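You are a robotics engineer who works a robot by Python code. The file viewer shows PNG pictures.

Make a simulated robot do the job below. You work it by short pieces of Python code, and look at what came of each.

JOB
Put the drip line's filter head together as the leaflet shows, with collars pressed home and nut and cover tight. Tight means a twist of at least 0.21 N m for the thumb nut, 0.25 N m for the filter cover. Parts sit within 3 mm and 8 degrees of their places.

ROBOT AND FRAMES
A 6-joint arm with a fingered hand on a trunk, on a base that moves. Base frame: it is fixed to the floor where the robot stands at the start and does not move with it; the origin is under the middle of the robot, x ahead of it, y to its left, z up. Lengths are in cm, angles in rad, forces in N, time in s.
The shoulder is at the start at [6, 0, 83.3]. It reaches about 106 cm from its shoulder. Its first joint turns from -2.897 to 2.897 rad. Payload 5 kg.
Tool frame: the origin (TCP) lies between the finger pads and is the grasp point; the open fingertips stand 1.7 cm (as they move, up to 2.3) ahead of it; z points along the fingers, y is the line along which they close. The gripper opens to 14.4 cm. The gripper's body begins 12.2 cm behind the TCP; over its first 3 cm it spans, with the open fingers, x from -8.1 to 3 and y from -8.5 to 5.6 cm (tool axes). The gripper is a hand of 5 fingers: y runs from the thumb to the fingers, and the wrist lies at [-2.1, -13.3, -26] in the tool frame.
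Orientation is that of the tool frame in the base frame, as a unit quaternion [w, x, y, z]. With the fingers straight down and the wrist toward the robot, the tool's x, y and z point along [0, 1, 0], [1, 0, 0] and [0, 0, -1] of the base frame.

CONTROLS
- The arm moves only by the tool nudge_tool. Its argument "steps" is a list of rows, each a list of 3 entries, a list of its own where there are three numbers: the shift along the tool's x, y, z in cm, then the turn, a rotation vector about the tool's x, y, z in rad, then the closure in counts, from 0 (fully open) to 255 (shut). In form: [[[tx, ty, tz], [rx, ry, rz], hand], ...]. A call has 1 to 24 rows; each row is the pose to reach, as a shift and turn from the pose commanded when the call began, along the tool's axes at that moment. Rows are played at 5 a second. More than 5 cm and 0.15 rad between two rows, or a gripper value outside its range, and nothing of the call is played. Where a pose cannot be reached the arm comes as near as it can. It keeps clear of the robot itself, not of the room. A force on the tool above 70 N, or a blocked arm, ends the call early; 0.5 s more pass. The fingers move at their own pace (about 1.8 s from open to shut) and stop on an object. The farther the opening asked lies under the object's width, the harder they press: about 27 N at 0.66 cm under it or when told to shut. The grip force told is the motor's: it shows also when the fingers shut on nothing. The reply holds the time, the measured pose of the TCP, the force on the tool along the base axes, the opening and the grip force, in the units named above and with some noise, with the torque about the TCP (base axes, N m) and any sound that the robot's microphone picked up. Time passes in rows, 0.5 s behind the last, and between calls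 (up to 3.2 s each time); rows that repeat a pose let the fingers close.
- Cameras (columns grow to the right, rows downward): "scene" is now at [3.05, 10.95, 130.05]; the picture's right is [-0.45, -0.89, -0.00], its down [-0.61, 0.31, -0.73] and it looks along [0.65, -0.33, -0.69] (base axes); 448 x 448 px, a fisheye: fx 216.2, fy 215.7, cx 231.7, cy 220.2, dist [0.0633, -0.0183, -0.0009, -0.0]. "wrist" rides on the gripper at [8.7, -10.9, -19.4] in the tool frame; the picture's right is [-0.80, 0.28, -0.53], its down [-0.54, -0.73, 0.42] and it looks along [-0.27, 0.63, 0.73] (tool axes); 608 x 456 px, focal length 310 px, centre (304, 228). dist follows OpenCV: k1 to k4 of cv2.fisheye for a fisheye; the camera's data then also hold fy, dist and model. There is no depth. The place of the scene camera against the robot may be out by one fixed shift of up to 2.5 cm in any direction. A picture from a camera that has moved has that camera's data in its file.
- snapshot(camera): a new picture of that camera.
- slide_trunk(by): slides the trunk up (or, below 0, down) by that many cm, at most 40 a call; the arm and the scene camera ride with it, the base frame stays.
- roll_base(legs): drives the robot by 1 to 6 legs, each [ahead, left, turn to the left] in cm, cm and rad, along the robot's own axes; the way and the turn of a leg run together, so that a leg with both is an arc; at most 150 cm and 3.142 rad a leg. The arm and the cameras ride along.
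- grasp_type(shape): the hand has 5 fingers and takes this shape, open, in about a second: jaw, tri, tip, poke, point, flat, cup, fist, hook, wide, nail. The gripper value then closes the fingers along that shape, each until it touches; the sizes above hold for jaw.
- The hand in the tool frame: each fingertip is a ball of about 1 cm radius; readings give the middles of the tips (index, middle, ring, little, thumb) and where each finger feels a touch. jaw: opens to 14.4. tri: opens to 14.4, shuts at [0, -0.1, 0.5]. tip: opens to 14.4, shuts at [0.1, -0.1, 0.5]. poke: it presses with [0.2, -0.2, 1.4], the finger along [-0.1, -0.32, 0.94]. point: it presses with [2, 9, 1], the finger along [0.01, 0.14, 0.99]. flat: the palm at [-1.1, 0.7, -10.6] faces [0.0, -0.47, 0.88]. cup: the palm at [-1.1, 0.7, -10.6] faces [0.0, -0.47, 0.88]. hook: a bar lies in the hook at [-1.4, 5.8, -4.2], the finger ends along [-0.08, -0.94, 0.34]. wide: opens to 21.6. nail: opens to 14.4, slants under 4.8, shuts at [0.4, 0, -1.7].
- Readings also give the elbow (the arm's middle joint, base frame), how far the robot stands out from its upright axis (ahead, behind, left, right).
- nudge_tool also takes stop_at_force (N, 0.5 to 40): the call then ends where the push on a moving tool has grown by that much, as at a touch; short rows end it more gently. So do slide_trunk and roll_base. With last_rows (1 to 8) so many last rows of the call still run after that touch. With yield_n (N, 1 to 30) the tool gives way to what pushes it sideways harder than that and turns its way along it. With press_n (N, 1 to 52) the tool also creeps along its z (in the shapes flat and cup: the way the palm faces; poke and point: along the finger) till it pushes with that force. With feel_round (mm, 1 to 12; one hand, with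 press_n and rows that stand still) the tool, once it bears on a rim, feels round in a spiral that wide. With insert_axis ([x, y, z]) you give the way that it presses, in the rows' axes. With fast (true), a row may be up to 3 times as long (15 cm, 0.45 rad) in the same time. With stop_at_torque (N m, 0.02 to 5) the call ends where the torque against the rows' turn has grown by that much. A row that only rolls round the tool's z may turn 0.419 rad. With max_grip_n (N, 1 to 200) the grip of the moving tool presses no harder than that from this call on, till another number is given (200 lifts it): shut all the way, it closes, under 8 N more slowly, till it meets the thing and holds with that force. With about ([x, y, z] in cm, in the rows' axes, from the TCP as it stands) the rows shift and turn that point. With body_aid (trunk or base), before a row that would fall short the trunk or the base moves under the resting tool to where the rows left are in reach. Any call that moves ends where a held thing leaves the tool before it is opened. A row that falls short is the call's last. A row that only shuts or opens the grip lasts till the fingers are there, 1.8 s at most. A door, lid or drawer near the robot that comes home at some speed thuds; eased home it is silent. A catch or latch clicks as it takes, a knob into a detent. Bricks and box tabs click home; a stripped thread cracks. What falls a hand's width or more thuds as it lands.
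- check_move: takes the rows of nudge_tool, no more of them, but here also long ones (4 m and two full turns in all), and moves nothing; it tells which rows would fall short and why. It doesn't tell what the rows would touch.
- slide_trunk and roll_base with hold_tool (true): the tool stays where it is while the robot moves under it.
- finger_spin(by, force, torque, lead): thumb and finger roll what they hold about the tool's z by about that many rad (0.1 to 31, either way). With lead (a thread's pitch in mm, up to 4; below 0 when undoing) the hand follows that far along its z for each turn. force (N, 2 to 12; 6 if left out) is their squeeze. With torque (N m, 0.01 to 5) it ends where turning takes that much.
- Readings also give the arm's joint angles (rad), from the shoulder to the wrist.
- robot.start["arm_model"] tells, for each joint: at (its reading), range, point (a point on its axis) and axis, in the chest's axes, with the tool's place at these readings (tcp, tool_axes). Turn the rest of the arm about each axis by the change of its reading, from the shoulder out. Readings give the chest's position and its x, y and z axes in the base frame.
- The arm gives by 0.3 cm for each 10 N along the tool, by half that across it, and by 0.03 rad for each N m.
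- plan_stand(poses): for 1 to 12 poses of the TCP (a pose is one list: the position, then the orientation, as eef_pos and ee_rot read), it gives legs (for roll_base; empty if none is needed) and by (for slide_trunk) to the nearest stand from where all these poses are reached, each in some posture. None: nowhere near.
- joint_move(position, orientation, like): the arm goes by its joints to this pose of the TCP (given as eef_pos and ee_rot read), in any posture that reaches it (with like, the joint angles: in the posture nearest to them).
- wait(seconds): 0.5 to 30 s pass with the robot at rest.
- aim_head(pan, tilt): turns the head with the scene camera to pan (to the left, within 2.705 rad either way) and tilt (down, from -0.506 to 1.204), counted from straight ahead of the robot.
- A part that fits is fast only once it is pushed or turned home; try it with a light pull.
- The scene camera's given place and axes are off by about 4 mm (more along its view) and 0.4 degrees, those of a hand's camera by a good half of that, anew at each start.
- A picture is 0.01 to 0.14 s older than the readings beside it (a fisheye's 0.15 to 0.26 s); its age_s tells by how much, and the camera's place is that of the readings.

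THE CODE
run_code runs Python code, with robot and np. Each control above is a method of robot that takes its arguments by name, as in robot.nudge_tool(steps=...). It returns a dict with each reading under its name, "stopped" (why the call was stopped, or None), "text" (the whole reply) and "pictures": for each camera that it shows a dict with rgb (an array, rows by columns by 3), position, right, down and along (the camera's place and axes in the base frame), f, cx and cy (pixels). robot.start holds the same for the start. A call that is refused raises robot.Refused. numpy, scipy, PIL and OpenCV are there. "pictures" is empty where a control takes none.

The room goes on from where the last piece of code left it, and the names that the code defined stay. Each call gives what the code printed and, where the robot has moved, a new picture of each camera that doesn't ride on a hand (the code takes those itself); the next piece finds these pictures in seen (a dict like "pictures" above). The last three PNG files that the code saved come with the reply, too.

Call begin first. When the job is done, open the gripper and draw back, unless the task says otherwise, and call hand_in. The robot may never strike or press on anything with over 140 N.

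Request:
begin()

```text
The code runs in /workdir/runs/start0.
time: 0.0
eef_pos: [25.55, -28.03, 109.13]
ee_rot: [0.0, 0.707, 0.707, 0.0]
ft_force: [0.1, -0.2, 0.4]
ft_torque: [-0.02, 0.01, 0.01]
gripper_width: 14.37
grasp_force: 0.0
shape: jaw
fingertips: [[0.87, 8.0, 0.5], [-1.6, 8.19, 0.63], [-3.85, 8.3, -0.03], [-6.08, 8.01, -2.6], [-0.03, -8.34, 0.32]]
joint angles: [1.365, -0.304, 0.0, 1.548, -0.091, 2.119, -1.939]
elbow: [4.75, 6.73, 118.04]
trunk travel left (down, up): [-24.2, 34.8]
robot x, y, heading: [0.0, 0.08, 0.001]
stands out: [36.4, 31.9, 31.9, 36.8]
chest position: [-0.06, -0.05, 83.25]
chest axes: [[1.0, 0.0, 0.0001], [0.0, 1.0, 0.0001], [-0.0001, -0.0001, 1.0]]
head pan, tilt: [-0.471, 0.756]
at 0 s; pictures: scene
```

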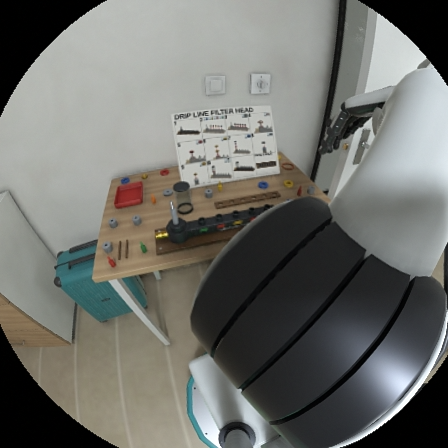

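```python
import numpy as np, cv2
from PIL import Image
print({k:v for k,v in robot.start.items() if k not in('pictures','text')})
for k,p in robot.start['pictures'].items():
    print(k,{a:b for a,b in p.items() if a!='rgb'})
r=robot.snapshot(camera='wrist')
print(r['text'])
p=r['pictures']['wrist']; print({a:b for a,b in p.items() if a!='rgb'})
Image.fromarray(p['rgb']).save('w.png')
s=robot.start['pictures']['scene']['rgb']
Image.fromarray(s[80:300,80:340]).resize((1300,1100),Image.LANCZOS).save('s.png')
```

```text
{'stopped': None, 'time': 0.0, 'eef_pos': [25.55, -28.03, 109.13], 'ee_rot': [0.0, 0.707, 0.707, 0.0], 'ft_force': [0.1, -0.2, 0.4], 'ft_torque': [-0.02, 0.01, 0.01], 'gripper_width': 14.37, 'grasp_force': 0.0, 'shape': 'jaw', 'fingertips': [[0.87, 8.0, 0.5], [-1.6, 8.19, 0.63], [-3.85, 8.3, -0.03], [-6.08, 8.01, -2.6], [-0.03, -8.34, 0.32]], 'joint angles': [1.365, -0.304, 0.0, 1.548, -0.091, 2.119, -1.939], 'elbow': [4.75, 6.73, 118.04], 'trunk travel left (down, up)': [-24.2, 34.8], 'robot x, y, heading': [0.0, 0.08, 0.001], 'stands out': [36.4, 31.9, 31.9, 36.8], 'chest position': [-0.06, -0.05, 83.25], 'chest axes': [[1.0, 0.0, 0.0001], [0.0, 1.0, 0.0001], [-0.0001, -0.0001, 1.0]], 'head pan, tilt': [-0.471, 0.756], 'arm_model': {'at': [1.36502, -0.30456, 0.0, 1.54723, -0.09041, 2.11866, -1.93854], 'range': [[-2.86234, 2.86234], [-1.46608, 2.05949], [0.0, 0.0], [0.03491, 2.56563], [-2.86234, 2.86234], [-2.86234, 2.86234], [-3.00197, 3.00197]], 'point': [[6.01, 0.01, -17.14], [6.01, 0.01, 0.02], [5.36, 3.13, 10.15], [4.61, 6.74, 34.94], [6.9, -4.19, 42.88], [12.29, -30.04, 51.87], [16.51, -30.04, 46.28]], 'axis': [[-0.0001, -0.0001, -1.0], [0.9789, 0.2043, -0.0002], [0.0, 0.0, 0.0], [0.9789, 0.2043, -0.0002], [0.1935, -0.9267, 0.3223], [0.9461, -0.312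, 0.0871], [0.602, -0.0005, -0.7985]], 'slides': [False, False, False, False, False, False, False], 'tcp': [25.63, -27.92, 25.85], 'tool_axes': [[0.0007, 1.0, -0.0001], [1.0, -0.0007, 0.0002], [0.0002, -0.0001, -1.0]]}}
scene {'position': array([  3.05,  10.95, 130.05]), 'right': array([-4.537e-01, -8.912e-01, -2.000e-04]), 'down': array([-0.6113,  0.3113, -0.7276]), 'along': array([ 0.6485, -0.33  , -0.686 ]), 'f': 216.2, 'cx': 231.7, 'cy': 220.2, 'fy': 215.7, 'dist': array([ 0.0633, -0.0183, -0.0009, -0.    ]), 'model': 'fisheye', 'age_s': 0.171}
wrist {'position': array([ 14.76, -19.38, 128.54]), 'right': array([ 0.2824, -0.7971,  0.5337]), 'down': array([-0.7259, -0.5414, -0.4243]), 'along': array([ 0.6272, -0.2676, -0.7315]), 'f': 309.6, 'cx': 304.0, 'cy': 228.0, 'age_s': 0.019}
taken
{'position': array([ 14.76, -19.38, 128.54]), 'right': array([ 0.2824, -0.7971,  0.5337]), 'down': array([-0.7259, -0.5414, -0.4243]), 'along': array([ 0.6272, -0.2676, -0.7315]), 'f': 309.6, 'cx': 304.0, 'cy': 228.0, 'age_s': 0.019}
at 0 s; pictures: w.png, s.png
```

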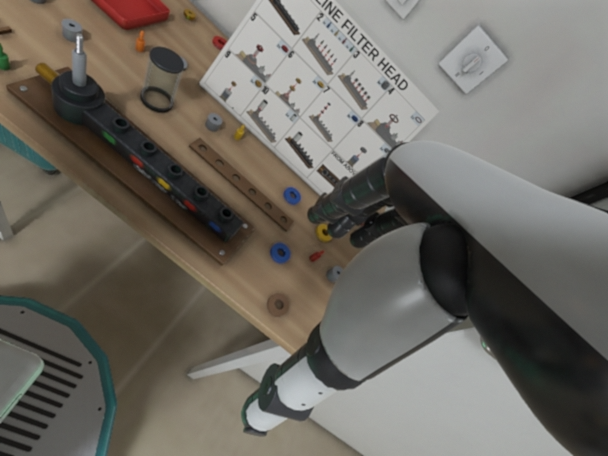

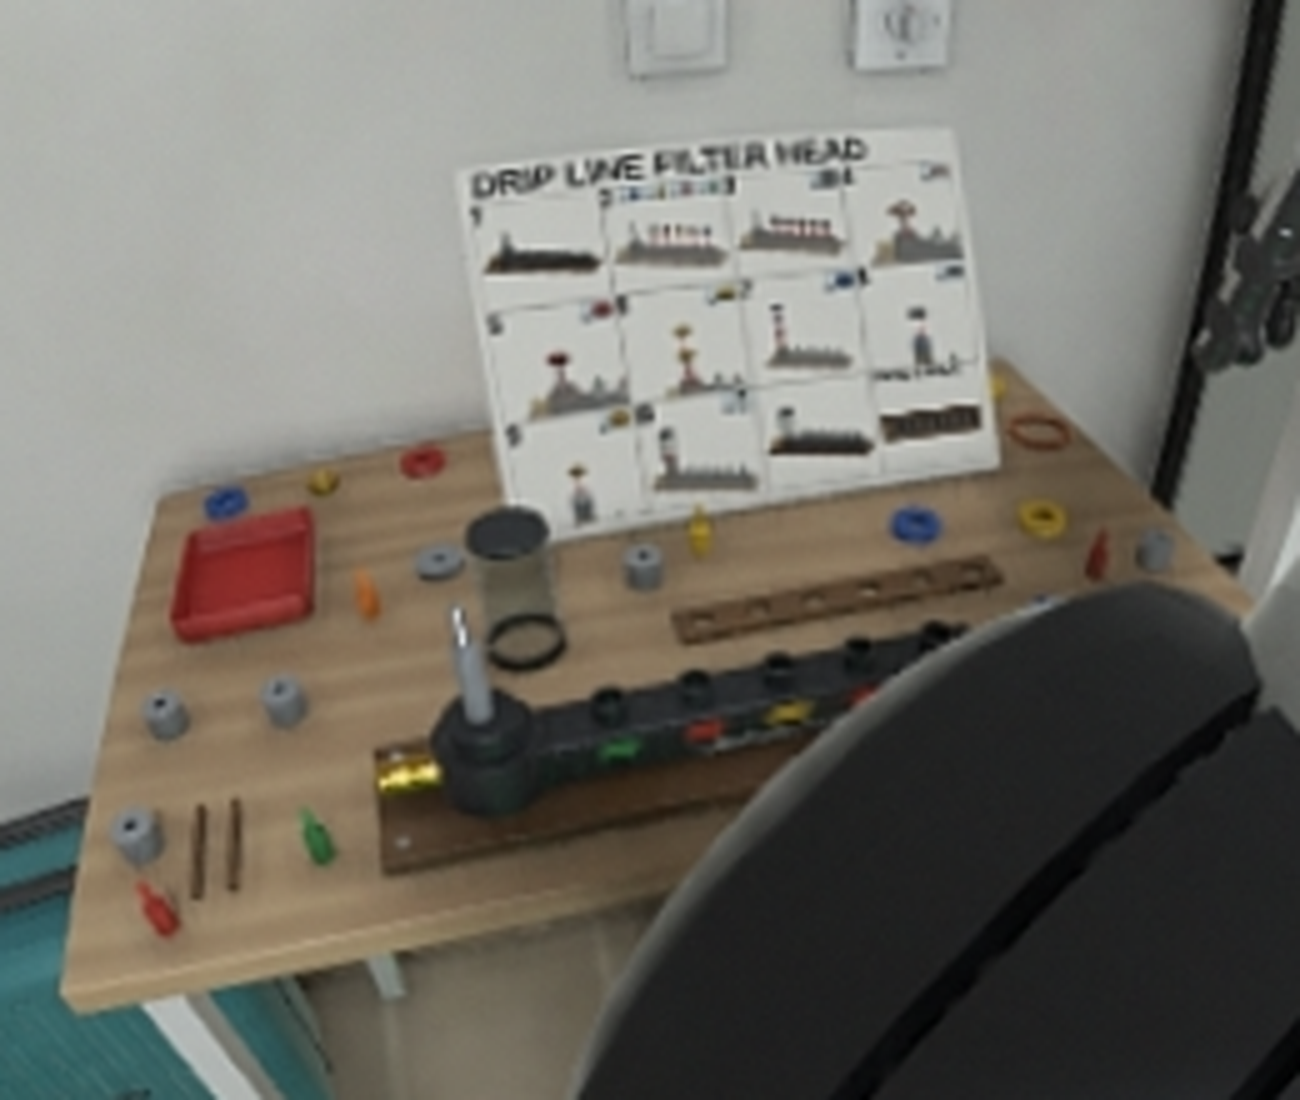

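```python
import time
from scipy.spatial.transform import Rotation as Rot
np.set_printoptions(precision=3,suppress=True,linewidth=160)
def ray(p,u,v):
    if p.get('model')=='fisheye':
        K=np.array([[p['f'],0,p['cx']],[0,p['fy'],p['cy']],[0,0,1.]])
        x,y=cv2.fisheye.undistortPoints(np.array([[[u,v]]],float),K,np.array(p['dist'],float))[0,0]
    else:
        x,y=(u-p['cx'])/p['f'],(v-p['cy'])/p['f']
    d=x*np.array(p['right'])+y*np.array(p['down'])+np.array(p['along'])
    return np.array(p['position'],float),d/np.linalg.norm(d)
def proj(p,P):
    P=np.atleast_2d(np.array(P,float))-np.array(p['position'])
    c=np.stack([P@p['right'],P@p['down'],P@p['along']],1)
    if p.get('model')=='fisheye':
        K=np.array([[p['f'],0,p['cx']],[0,p['fy'],p['cy']],[0,0,1.]])
        o=cv2.fisheye.distortPoints((c[:,:2]/c[:,2:]).reshape(-1,1,2),K,np.array(p['dist'],float)).reshape(-1,2)
    else:
        o=c[:,:2]/c[:,2:]*p['f']+[p['cx'],p['cy']]
    return o[0] if len(o)==1 else o
def onz(p,u,v,z):
    o,d=ray(p,u,v); return o+d*(z-o[2])/d[2]
def tri(obs):
    A=np.zeros((3,3));b=np.zeros(3);R=[]
    for p,u,v in obs:
        o,d=ray(p,u,v);M=np.eye(3)-np.outer(d,d);A+=M;b+=M@o;R.append((o,M))
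    X=np.linalg.solve(A,b)
    return X,[float(np.linalg.norm(M@(X-o))) for o,M in R]
S0=robot.start['pictures']['scene']; W0=p
def s5(u,v): return (80+u/5-0.4,80+v/5-0.4)
for n,a,b in [('blue',(916,524),(292,195)),('yel',(1042,518),(324,232)),('grey',(644,558),(214,120)),('spindle',(458,610),(79,36)),('cover',(508,532),(167,59)),('leafTR',(952,128),(440,110)),('leafBL',(515,540),(200,82)),('screw',(402,842),(24,88))]:
    print(n,tri([(S0,*s5(*a)),(W0,*b)]))
```

```text
blue (array([ 58.392, -30.563,  84.308]), [0.17324136364018894, 0.17324136364021253])
yel (array([ 54.616, -39.758,  84.637]), [0.08146482879776035, 0.08146482879777384])
grey (array([ 62.497, -10.191,  84.868]), [0.37399992263461523, 0.37399992263461934])
spindle (array([48.148,  5.35 , 96.082]), [0.2360078469217223, 0.23600784692172475])
cover (array([59.876, -0.279, 91.972]), [0.3101951853773968, 0.31019518537740737])
leafTR (array([ 76.42 , -43.962, 108.819]), [0.3779348638888894, 0.3779348638889135])
leafBL (array([70.945, -2.945, 83.52 ]), [0.5037377463900572, 0.5037377463900301])
screw (array([46.285, 11.956, 82.885]), [0.22571391271634497, 0.22571391271634086])
at 0 s; pictures: none, as the robot has not moved
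```

```python
for n,a in [('FL',(62,988)),('BL',(160,497)),('BR',(1000,358)),('FR',(1255,610)),('F mid',(660,880)),('leafBR',(1000,468)),('leafBL',(515,540))]:
    print(n,onz(S0,*s5(*a),82))
AM=robot.start['arm_model']
Q0=np.array(AM['at']);PT=np.array(AM['point']);AX=np.array(AM['axis']);RNG=np.array(AM['range'])
T0=np.eye(4);T0[:3,:3]=np.array(AM['tool_axes']).T;T0[:3,3]=AM['tcp']
def fk_all(q):
    T=np.eye(4);pts=[];axs=[]
    for i in range(7):
        pts.append(T[:3,:3]@PT[i]+T[:3,3]);axs.append(T[:3,:3]@AX[i])
        if i==2: continue
        R=Rot.from_rotvec(AX[i]/np.linalg.norm(AX[i])*(q[i]-Q0[i])).as_matrix()
        A=np.eye(4);A[:3,:3]=R;A[:3,3]=PT[i]-R@PT[i];T=T@A
    return T@T0,np.array(pts),np.array(axs)
def q2R(q): return Rot.from_quat([q[1],q[2],q[3],q[0]]).as_matrix()
def R2q(R):
    x,y,z,w=Rot.from_matrix(R).as_quat();return [float(w),float(x),float(y),float(z)]
CP=np.array([8.7,-10.9,-19.4])
Rt=q2R(robot.start['ee_rot'])
CR=Rt.T@np.stack([W0['right'],W0['down'],W0['along']],1)
print(CR, Rt.T@(W0['position']-np.array(robot.start['eef_pos'])))
T,pts,axs=fk_all(np.zeros(7));print(T);print(pts);print(axs)
import inspect
print([a for a in dir(robot) if not a.startswith('_')])
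print(robot.start['text'])
```

```text
FL [45.405 33.876 82.   ]
BL [98.478 24.688 82.   ]
BR [ 84.104 -58.423  82.   ]
FR [ 40.585 -50.506  82.   ]
F mid [38.186 -0.652 82.   ]
leafBR [ 65.688 -44.377  82.   ]
leafBL [74.069 -3.409 82.   ]
[[-0.797 -0.541 -0.268]
 [ 0.282 -0.726  0.627]
 [-0.534  0.424  0.732]] [  8.65 -10.79 -19.41]
[[ -0.     -0.798   0.602  11.052]
 [  1.      0.      0.      2.156]
 [ -0.      0.602   0.798 105.224]
 [  0.      0.      0.      1.   ]]
[[  6.01    0.01  -17.14 ]
 [  6.013   0.01    0.02 ]
 [  6.012   0.011  10.64 ]
 [  9.933   0.014  35.394]
 [  6.018   0.023  48.525]
 [  6.023   0.021  76.419]
 [  6.03    0.025  83.423]]
[[-0.    -0.    -1.   ]
 [ 0.     1.    -0.   ]
 [ 0.     0.     0.   ]
 [ 0.     1.    -0.   ]
 [ 0.     0.     1.   ]
 [ 0.     0.866  0.5  ]
 [ 0.     0.     1.   ]]
['Refused', 'start']
time: 0.0
eef_pos: [25.55, -28.03, 109.13]
ee_rot: [0.0, 0.707, 0.707, 0.0]
ft_force: [0.1, -0.2, 0.4]
ft_torque: [-0.02, 0.01, 0.01]
gripper_width: 14.37
grasp_force: 0.0
shape: jaw
fingertips: [[0.87, 8.0, 0.5], [-1.6, 8.19, 0.63], [-3.85, 8.3, -0.03], [-6.08, 8.01, -2.6], [-0.03, -8.34, 0.32]]
joint angles: [1.365, -0.304, 0.0, 1.548, -0.091, 2.119, -1.939]
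elbow: [4.75, 6.73, 118.04]
trunk travel left (down, up): [-24.2, 34.8]
robot x, y, heading: [0.0, 0.08, 0.001]
stands out: [36.4, 31.9, 31.9, 36.8]
chest position: [-0.06, -0.05, 83.25]
chest axes: [[1.0, 0.0, 0.0001], [0.0, 1.0, 0.0001], [-0.0001, -0.0001, 1.0]]
head pan, tilt: [-0.471, 0.756]
at 0 s; pictures: none, as the robot has not moved
```

```python
class St: pass
st=St(); st.r=robot.start; st.grip=0; st.cmd=None
def upd(r):
    if 'eef_pos' in r: st.r=r
    return r
def pose(): return np.array(st.r['eef_pos'],float), q2R(st.r['ee_rot'])
def chestT():
    T=np.eye(4);T[:3,:3]=np.array(st.r['chest axes']).T;T[:3,3]=st.r['chest position'];return T
def brief(r=None):
    r=r or st.r
    print('t',r['time'],'pos',r['eef_pos'],'rot',r['ee_rot'],'F',r['ft_force'],'T',r['ft_torque'],'w',r['gripper_width'],'gf',r['grasp_force'],'q',r['joint angles'],'stop',r['stopped'])
def ik(pos,R,q0=None,C=None,it=60):
    C=chestT() if C is None else C
    Tt=np.eye(4);Tt[:3,:3]=R;Tt[:3,3]=pos;Tt=np.linalg.inv(C)@Tt
    q=np.array(st.r['joint angles'] if q0 is None else q0,float)
    for _ in range(it):
        T,pts,axs=fk_all(q)
        e=np.r_[Tt[:3,3]-T[:3,3],30*Rot.from_matrix(Tt[:3,:3]@T[:3,:3].T).as_rotvec()]
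        if np.linalg.norm(e)<0.02: break
        J=np.array([np.r_[np.cross(axs[i],T[:3,3]-pts[i]),30*axs[i]] for i in range(7)]).T
        dq=J.T@np.linalg.solve(J@J.T+1.0*np.eye(6),e)
        m=np.abs(dq).max()
        if m>0.3: dq*=0.3/m
        q=np.clip(q+dq,RNG[:,0],RNG[:,1])
    return q,float(np.linalg.norm(e))
def rel(pos,R,base=None):
    p0,R0=base or pose()
    return R0.T@(np.array(pos,float)-p0), Rot.from_matrix(R0.T@R).as_rotvec()
def goto(pos=None,R=None,grip=None,step=4.0,rstep=0.12,hold=0,quiet=False,**kw):
    p0,R0=pose()
    pos=p0 if pos is None else np.array(pos,float); R=R0 if R is None else R
    if grip is not None: st.grip=int(grip)
    for _ in range(6):
        t,w=rel(pos,R)
        n=max(1,int(np.ceil(max(np.linalg.norm(t)/step,np.linalg.norm(w)/rstep))))
        m=min(n,24-hold)
        rows=[[(t*(i+1)/n).tolist(),(w*(i+1)/n).tolist(),st.grip] for i in range(m)]
        if m==n: rows+=[rows[-1]]*hold
        r=upd(robot.nudge_tool(steps=rows,**kw))
        if r['stopped'] or m==n: break
    if not quiet or r['stopped']: brief(r)
    return r
def chk(pos,R):
    t,w=rel(pos,R)
    r=robot.check_move(steps=[[t.tolist(),w.tolist(),st.grip]]);return r['text']
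def snap(cam='wrist',name=None,scale=2):
    p=robot.snapshot(camera=cam)['pictures'][cam]
    if name:
        im=Image.fromarray(p['rgb']);im.resize((im.width*scale,im.height*scale),Image.LANCZOS).save(name)
    return p
def crop(p,box,name,scale=4):
    im=Image.fromarray(p['rgb']).crop(box);im.resize((im.width*scale,im.height*scale),Image.BICUBIC).save(name)
def Rz(a): return Rot.from_rotvec([0,0,a]).as_matrix()
RD=np.array([[0,1,0],[1,0,0],[0,0,-1.]])
r=upd(robot.slide_trunk(by=12));print(r['text'])
print(fk_all(np.array(r['joint angles']))[0][:3,3]+r['chest position'])
W1=snap('wrist','w.png')
```

```text
time: 2.0
eef_pos: [25.65, -27.99, 121.05]
ee_rot: [0.0, 0.707, 0.707, 0.0]
ft_force: [-0.1, 0.0, 0.3]
ft_torque: [-0.02, 0.02, 0.0]
gripper_width: 14.37
grasp_force: 0.1
shape: jaw
fingertips: [[0.87, 8.0, 0.5], [-1.6, 8.19, 0.63], [-3.85, 8.3, -0.03], [-6.08, 8.01, -2.6], [-0.03, -8.34, 0.32]]
joint angles: [1.365, -0.304, 0.0, 1.546, -0.091, 2.119, -1.939]
elbow: [4.67, 6.67, 130.24]
trunk travel left (down, up): [-36.2, 22.8]
robot x, y, heading: [0.0, 0.08, 0.001]
stands out: [36.4, 31.9, 31.9, 36.9]
chest position: [0.15, -0.04, 95.24]
chest axes: [[1.0, 0.0, 0.0002], [0.0, 1.0, 0.0001], [-0.0002, -0.0001, 1.0]]
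head pan, tilt: [-0.471, 0.756]
[ 25.774 -27.984 121.113]
at 2 s; pictures: scene, w.png
```

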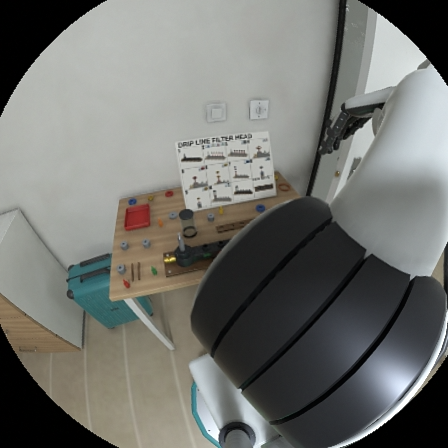

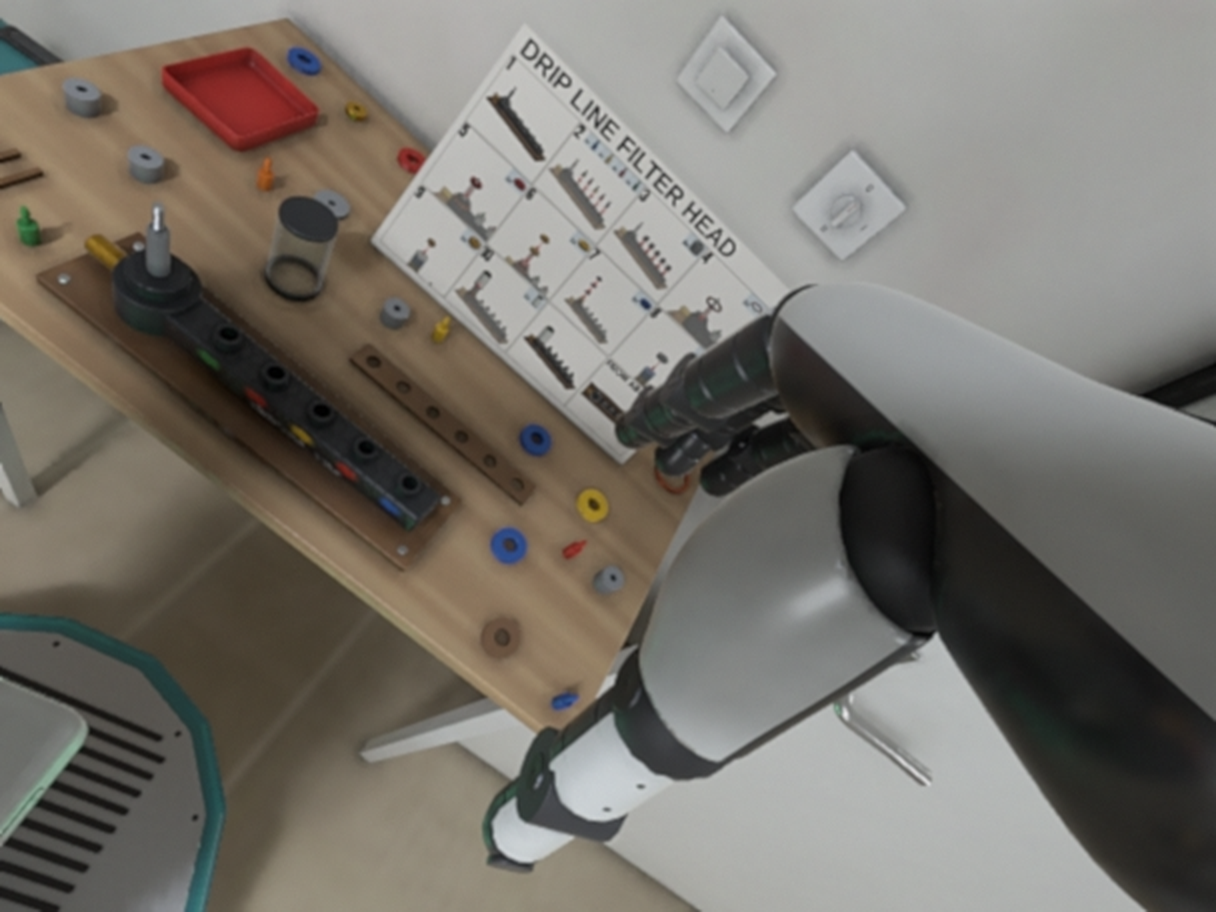

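```python
TA=np.radians(-10.5)
def Ry(a): return Rot.from_rotvec([0,a,0]).as_matrix()
def Rx(a): return Rot.from_rotvec([a,0,0]).as_matrix()
R1=Rz(TA)@Ry(np.radians(-25))@RD
p1=np.array([56,-33,104.])
print(ik(p1,R1));print(chk(p1,R1))
goto([45,-31,112],R1)
goto(p1,R1)
W2=snap('wrist','w.png')
```

```text
(array([ 0.857, -0.093,  0.   ,  1.977,  0.975,  0.745, -1.634]), 0.00023158861761827398)
every row is in reach
fingertips at the last pose, as now bent (base frame): [[63.6, -33.5, 107.1], [63.2, -35.9, 107.0], [62.7, -38.2, 107.6], [60.9, -40.1, 109.8], [48.7, -31.6, 100.3]]
t 3.9 pos [45.05, -31.11, 111.96] rot [0.166, 0.752, 0.623, 0.139] F [0.0, -0.2, -0.2] T [-0.02, -0.06, -0.03] w 14.39 gf 0.1 q [1.07, -0.346, 0.0, 2.009, 0.731, 1.084, -1.59] stop None
t 5.8 pos [55.88, -32.9, 104.21] rot [0.167, 0.75, 0.625, 0.138] F [-0.1, 0.2, 0.2] T [0.03, 0.01, 0.04] w 14.39 gf 0.1 q [0.853, -0.096, 0.0, 1.974, 0.97, 0.742, -1.625] stop None
at 6 s; pictures: scene, w.png
```

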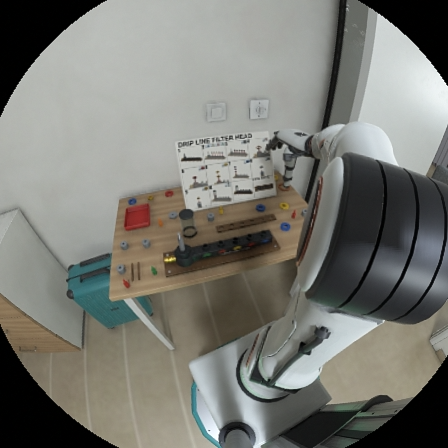

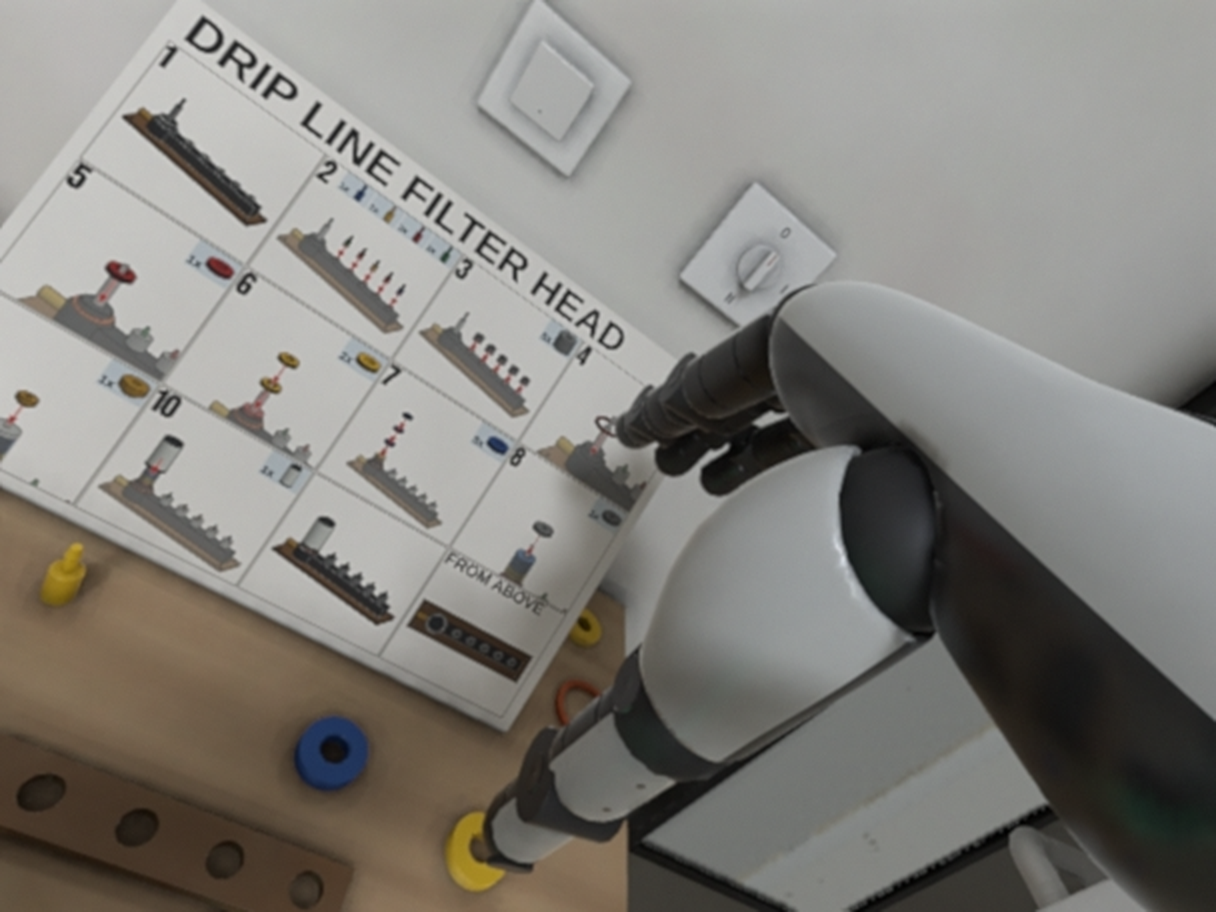

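```python
def h(u,v): return (u/2-0.25,v/2-0.25)
pts=[]
for n,a,b in [('BR',(623,463),(503,730)),('n1',(511,65),(168,56)),('n5',(464,130),(77,177)),('n2',(580,131),(326,171)),('n3',(643,197),(463,268)),('n7',(596,256),(393,376)),('n6',(530,195),(245,284)),('n10',(486,257),(165,405)),('blue',(536,436),(334,748))]:
    X,e=tri([(W1,*h(*a)),(W2,*h(*b))]);print(n,X,e);pts.append(X)
P=np.array(pts[:-1]);c=P.mean(0);n=np.linalg.svd(P-c)[2][2];n*=-np.sign(n[0]);print(c,n,(P-c)@n)
LC,LN=c,n
def onplane(p,u,v,c,n):
    o,d=ray(p,u,v);return o+d*((c-o)@n)/(d@n)
LTL=onplane(W1,*h(526,24),c,n);LBL=onplane(W1,*h(372,241),c,n);LBR=onplane(W1,*h(623,463),c,n)
print(LTL,LBL,LBR)
LU=(LBR-LBL)/np.linalg.norm(LBR-LBL);LV=np.cross(LU,LN); LV*=-np.sign(LV[2])
def rect(p,O,U,V,u0,u1,v0,v1,s=30):
    uu,vv=np.meshgrid(np.arange(u0,u1,1/s),np.arange(v0,v1,1/s))
    P=O+uu[...,None]*U+vv[...,None]*V
    m=proj(p,P.reshape(-1,3)).reshape(uu.shape+(2,)).astype(np.float32)
    return cv2.remap(p['rgb'],m[...,0],m[...,1],cv2.INTER_CUBIC)
Image.fromarray(rect(W2,LTL,LU,LV,-1,44,-1,32,32)).save('l.png')
```

```text
BR [ 66.574 -43.474  80.421] [0.05708070648271207, 0.05708070648272067]
n1 [ 84.801  -5.846 103.666] [0.12762816266745, 0.12762816266744761]
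n5 [81.684 -4.803 95.595] [0.07345762168507648, 0.07345762168509269]
n2 [ 83.739 -15.548 103.485] [0.04797826409073957, 0.04797826409073137]
n3 [ 80.152 -25.151 104.227] [0.031048630840408535, 0.031048630840414246]
n7 [ 76.109 -24.697  97.062] [0.015691248306944842, 0.01569124830694638]
n6 [ 78.692 -14.908  96.308] [0.11668513747649978, 0.11668513747649234]
n10 [ 74.041 -14.573  89.035] [0.20911063370584804, 0.2091106337058452]
blue [ 60.881 -31.068  82.256] [0.13425401387719405, 0.13425401387718858]
[ 78.224 -18.625  96.225] [-0.882  0.178  0.436] [-1.02  -0.291 -0.871 -1.156  0.625  1.152  0.283  1.279]
[ 86.428  -5.028 107.296] [73.65  -2.03  80.193] [ 65.901 -43.169  81.276]
at 6 s; pictures: l.png
```

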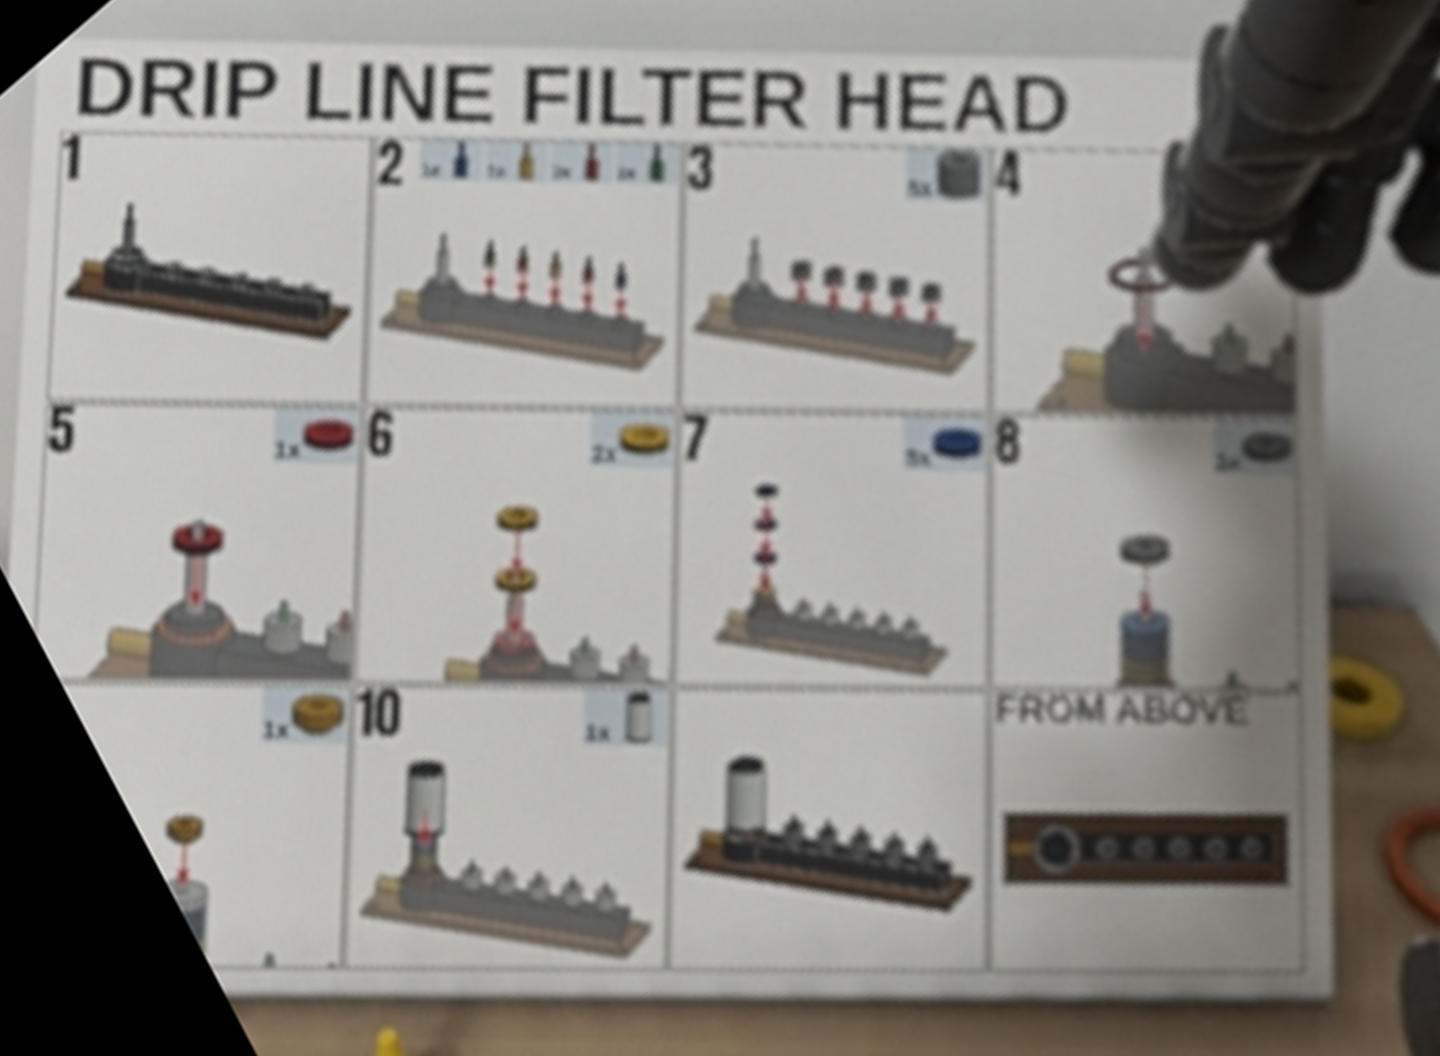

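```python
goto([62,-29,103],R1,grip=200,hold=5)
goto([69,-27,101],R1)
W3=snap('wrist','w.png')
Image.fromarray(rect(W3,LTL,LU,LV,8,32,1,22,55)).save('l.png')
```

```text
t 7.7 pos [62.1, -29.02, 102.94] rot [0.167, 0.751, 0.624, 0.138] F [0.1, -0.1, 0.0] T [0.0, -0.03, 0.01] w 3.96 gf 0.0 q [0.684, -0.044, 0.0, 1.95, 1.016, 0.557, -1.503] stop None
t 8.7 pos [69.13, -26.83, 100.93] rot [0.166, 0.751, 0.624, 0.137] F [0.0, 0.2, 0.2] T [0.01, 0.01, 0.02] w 3.31 gf 0.1 q [0.553, 0.093, 0.0, 1.845, 1.042, 0.412, -1.407] stop None
at 9 s; pictures: scene, w.png, l.png
```

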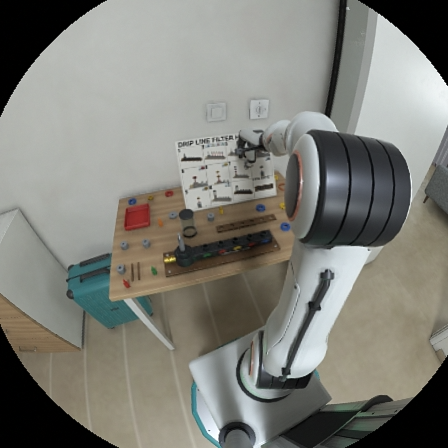

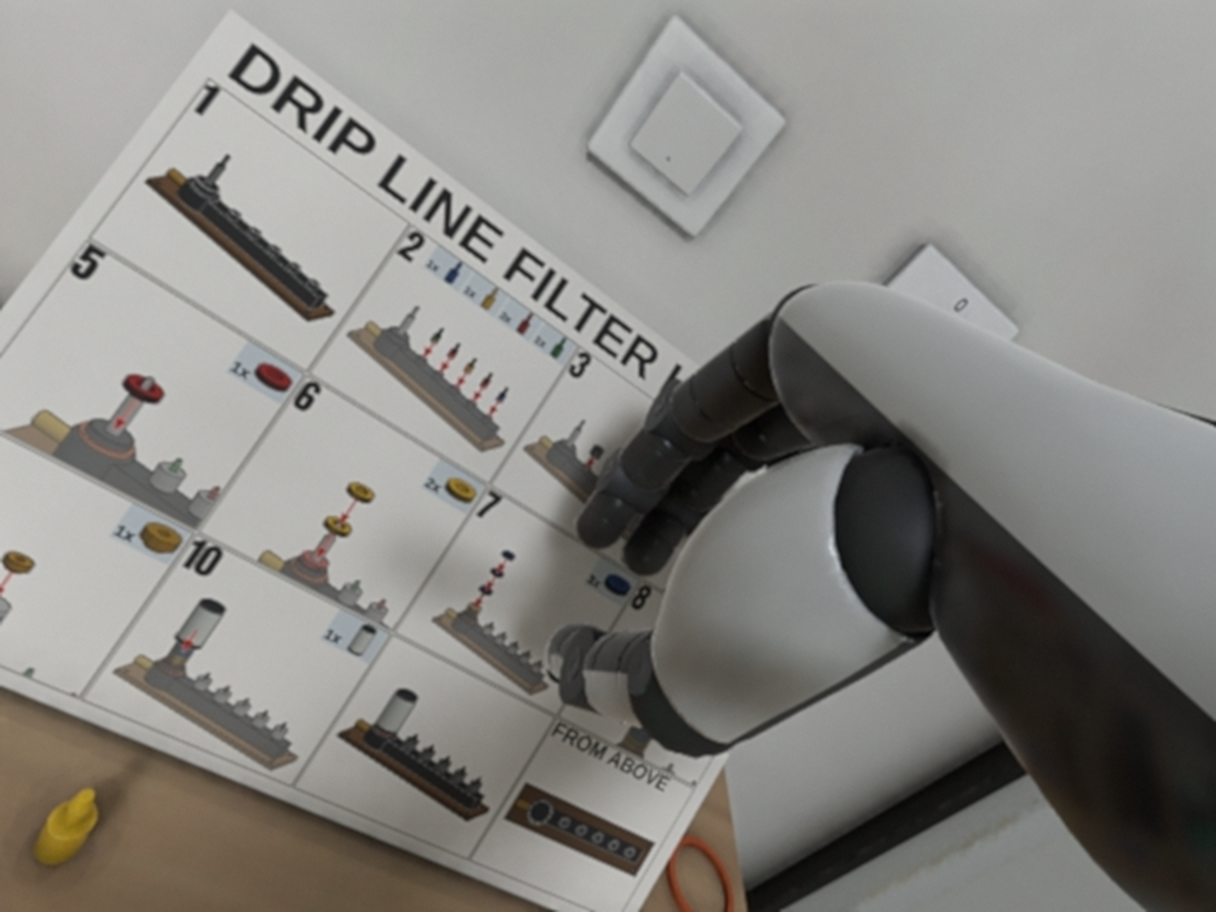

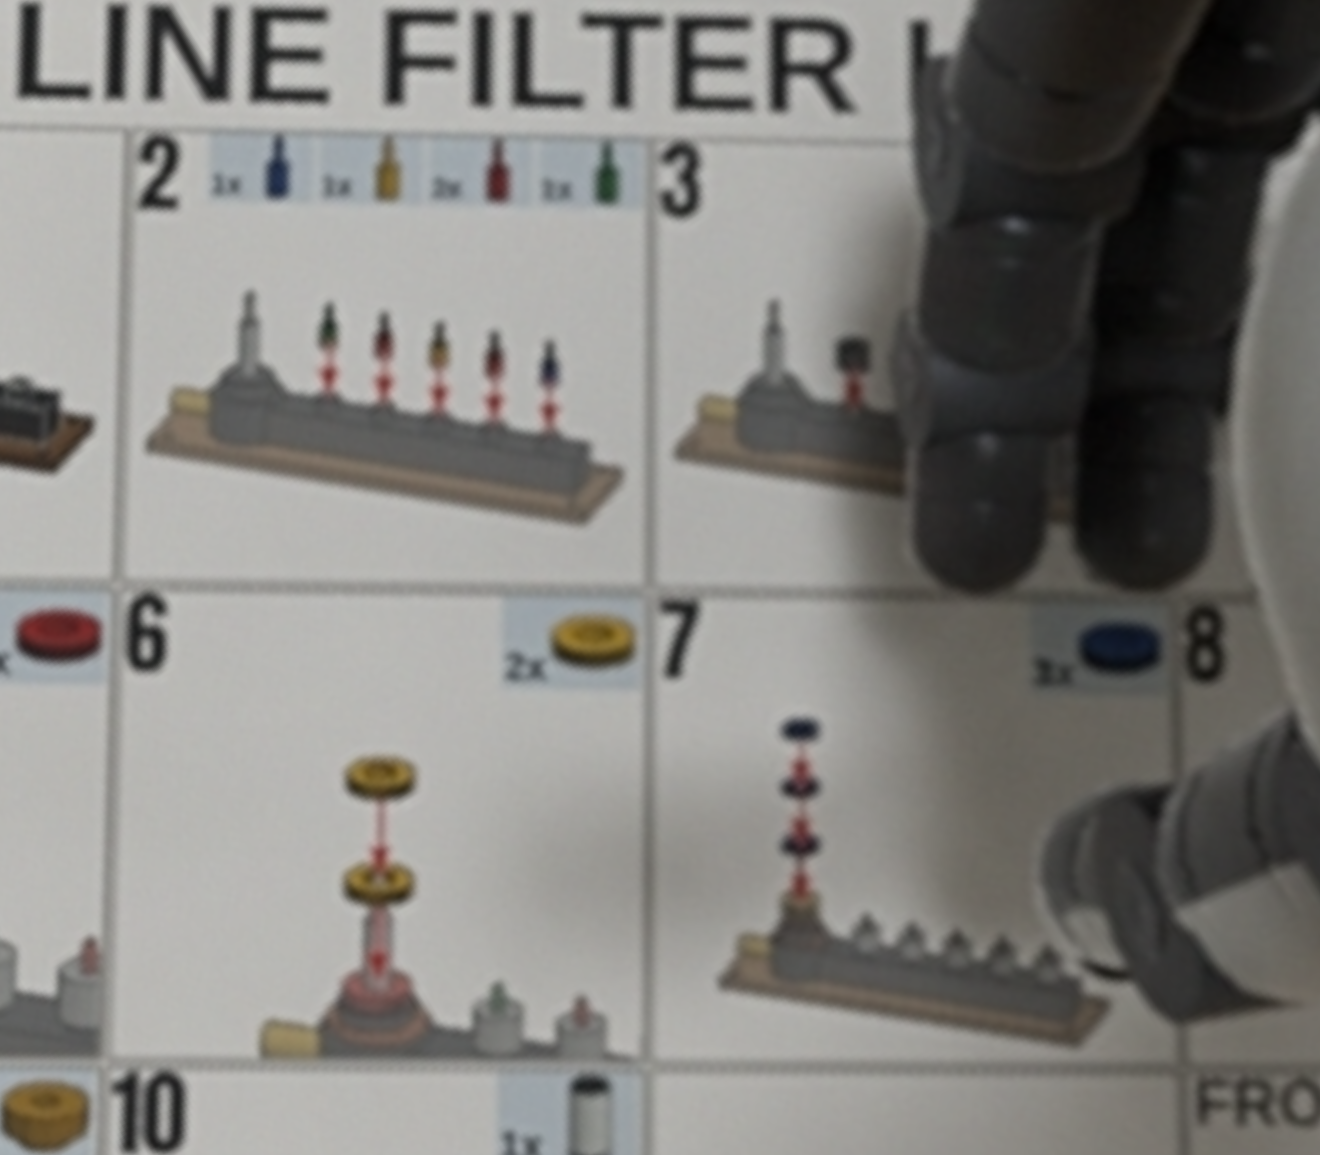

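```python
goto([58,-30,104],R1,grip=100)
R2=Rz(TA)@Ry(np.radians(15))@RD
for p_ in ([45,-45,102],[42,-20,106],[45,5,108],[55,15,104]):
    print(ik(p_,R2))
goto([42,-45,102],R2)
V={}
V['a']=snap('wrist','a.png')
goto([40,-22,106],R2)
V['b']=snap('wrist','b.png')
goto([44,4,108],R2)
V['c']=snap('wrist','c.png')
```

```text
t 10.0 pos [57.95, -30.04, 103.99] rot [0.166, 0.748, 0.627, 0.141] F [0.7, 0.1, 0.1] T [0.02, 0.02, 0.0] w 8.64 gf 0.0 q [0.773, -0.113, 0.0, 1.997, 0.983, 0.67, -1.562] stop None
(array([ 0.955,  0.332,  0.   ,  1.256, -0.169,  1.524, -1.26 ]), 0.010613018584236316)
(array([ 0.617, -0.245,  0.   ,  1.811, -0.251,  1.455, -0.882]), 0.00045321704074770004)
(array([-0.123, -0.333,  0.   ,  1.837, -0.559,  1.511, -0.12 ]), 0.0002502068313442889)
(array([-0.318, -0.008,  0.   ,  1.626, -0.597,  1.407,  0.143]), 0.00039105180680724597)
t 11.8 pos [41.81, -45.25, 102.02] rot [-0.101, 0.764, 0.632, -0.081] F [-0.3, -0.2, 0.2] T [-0.01, 0.02, -0.01] w 8.64 gf 0.0 q [1.004, 0.271, 0.0, 1.339, -0.147, 1.51, -1.302] stop None
t 13.5 pos [40.01, -21.71, 105.95] rot [-0.097, 0.761, 0.635, -0.087] F [-0.8, 0.6, -0.4] T [0.04, -0.02, 0.0] w 8.64 gf 0.1 q [0.681, -0.264, 0.0, 1.829, -0.239, 1.468, -0.956] stop None
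t 16.1 pos [44.1, 3.94, 108.12] rot [-0.104, 0.762, 0.634, -0.084] F [-0.3, 0.0, -0.7] T [-0.03, -0.04, 0.01] w 8.64 gf 0.1 q [-0.086, -0.36, 0.0, 1.854, -0.541, 1.524, -0.164] stop None
at 16 s; pictures: scene, a.png, b.png, c.png
```

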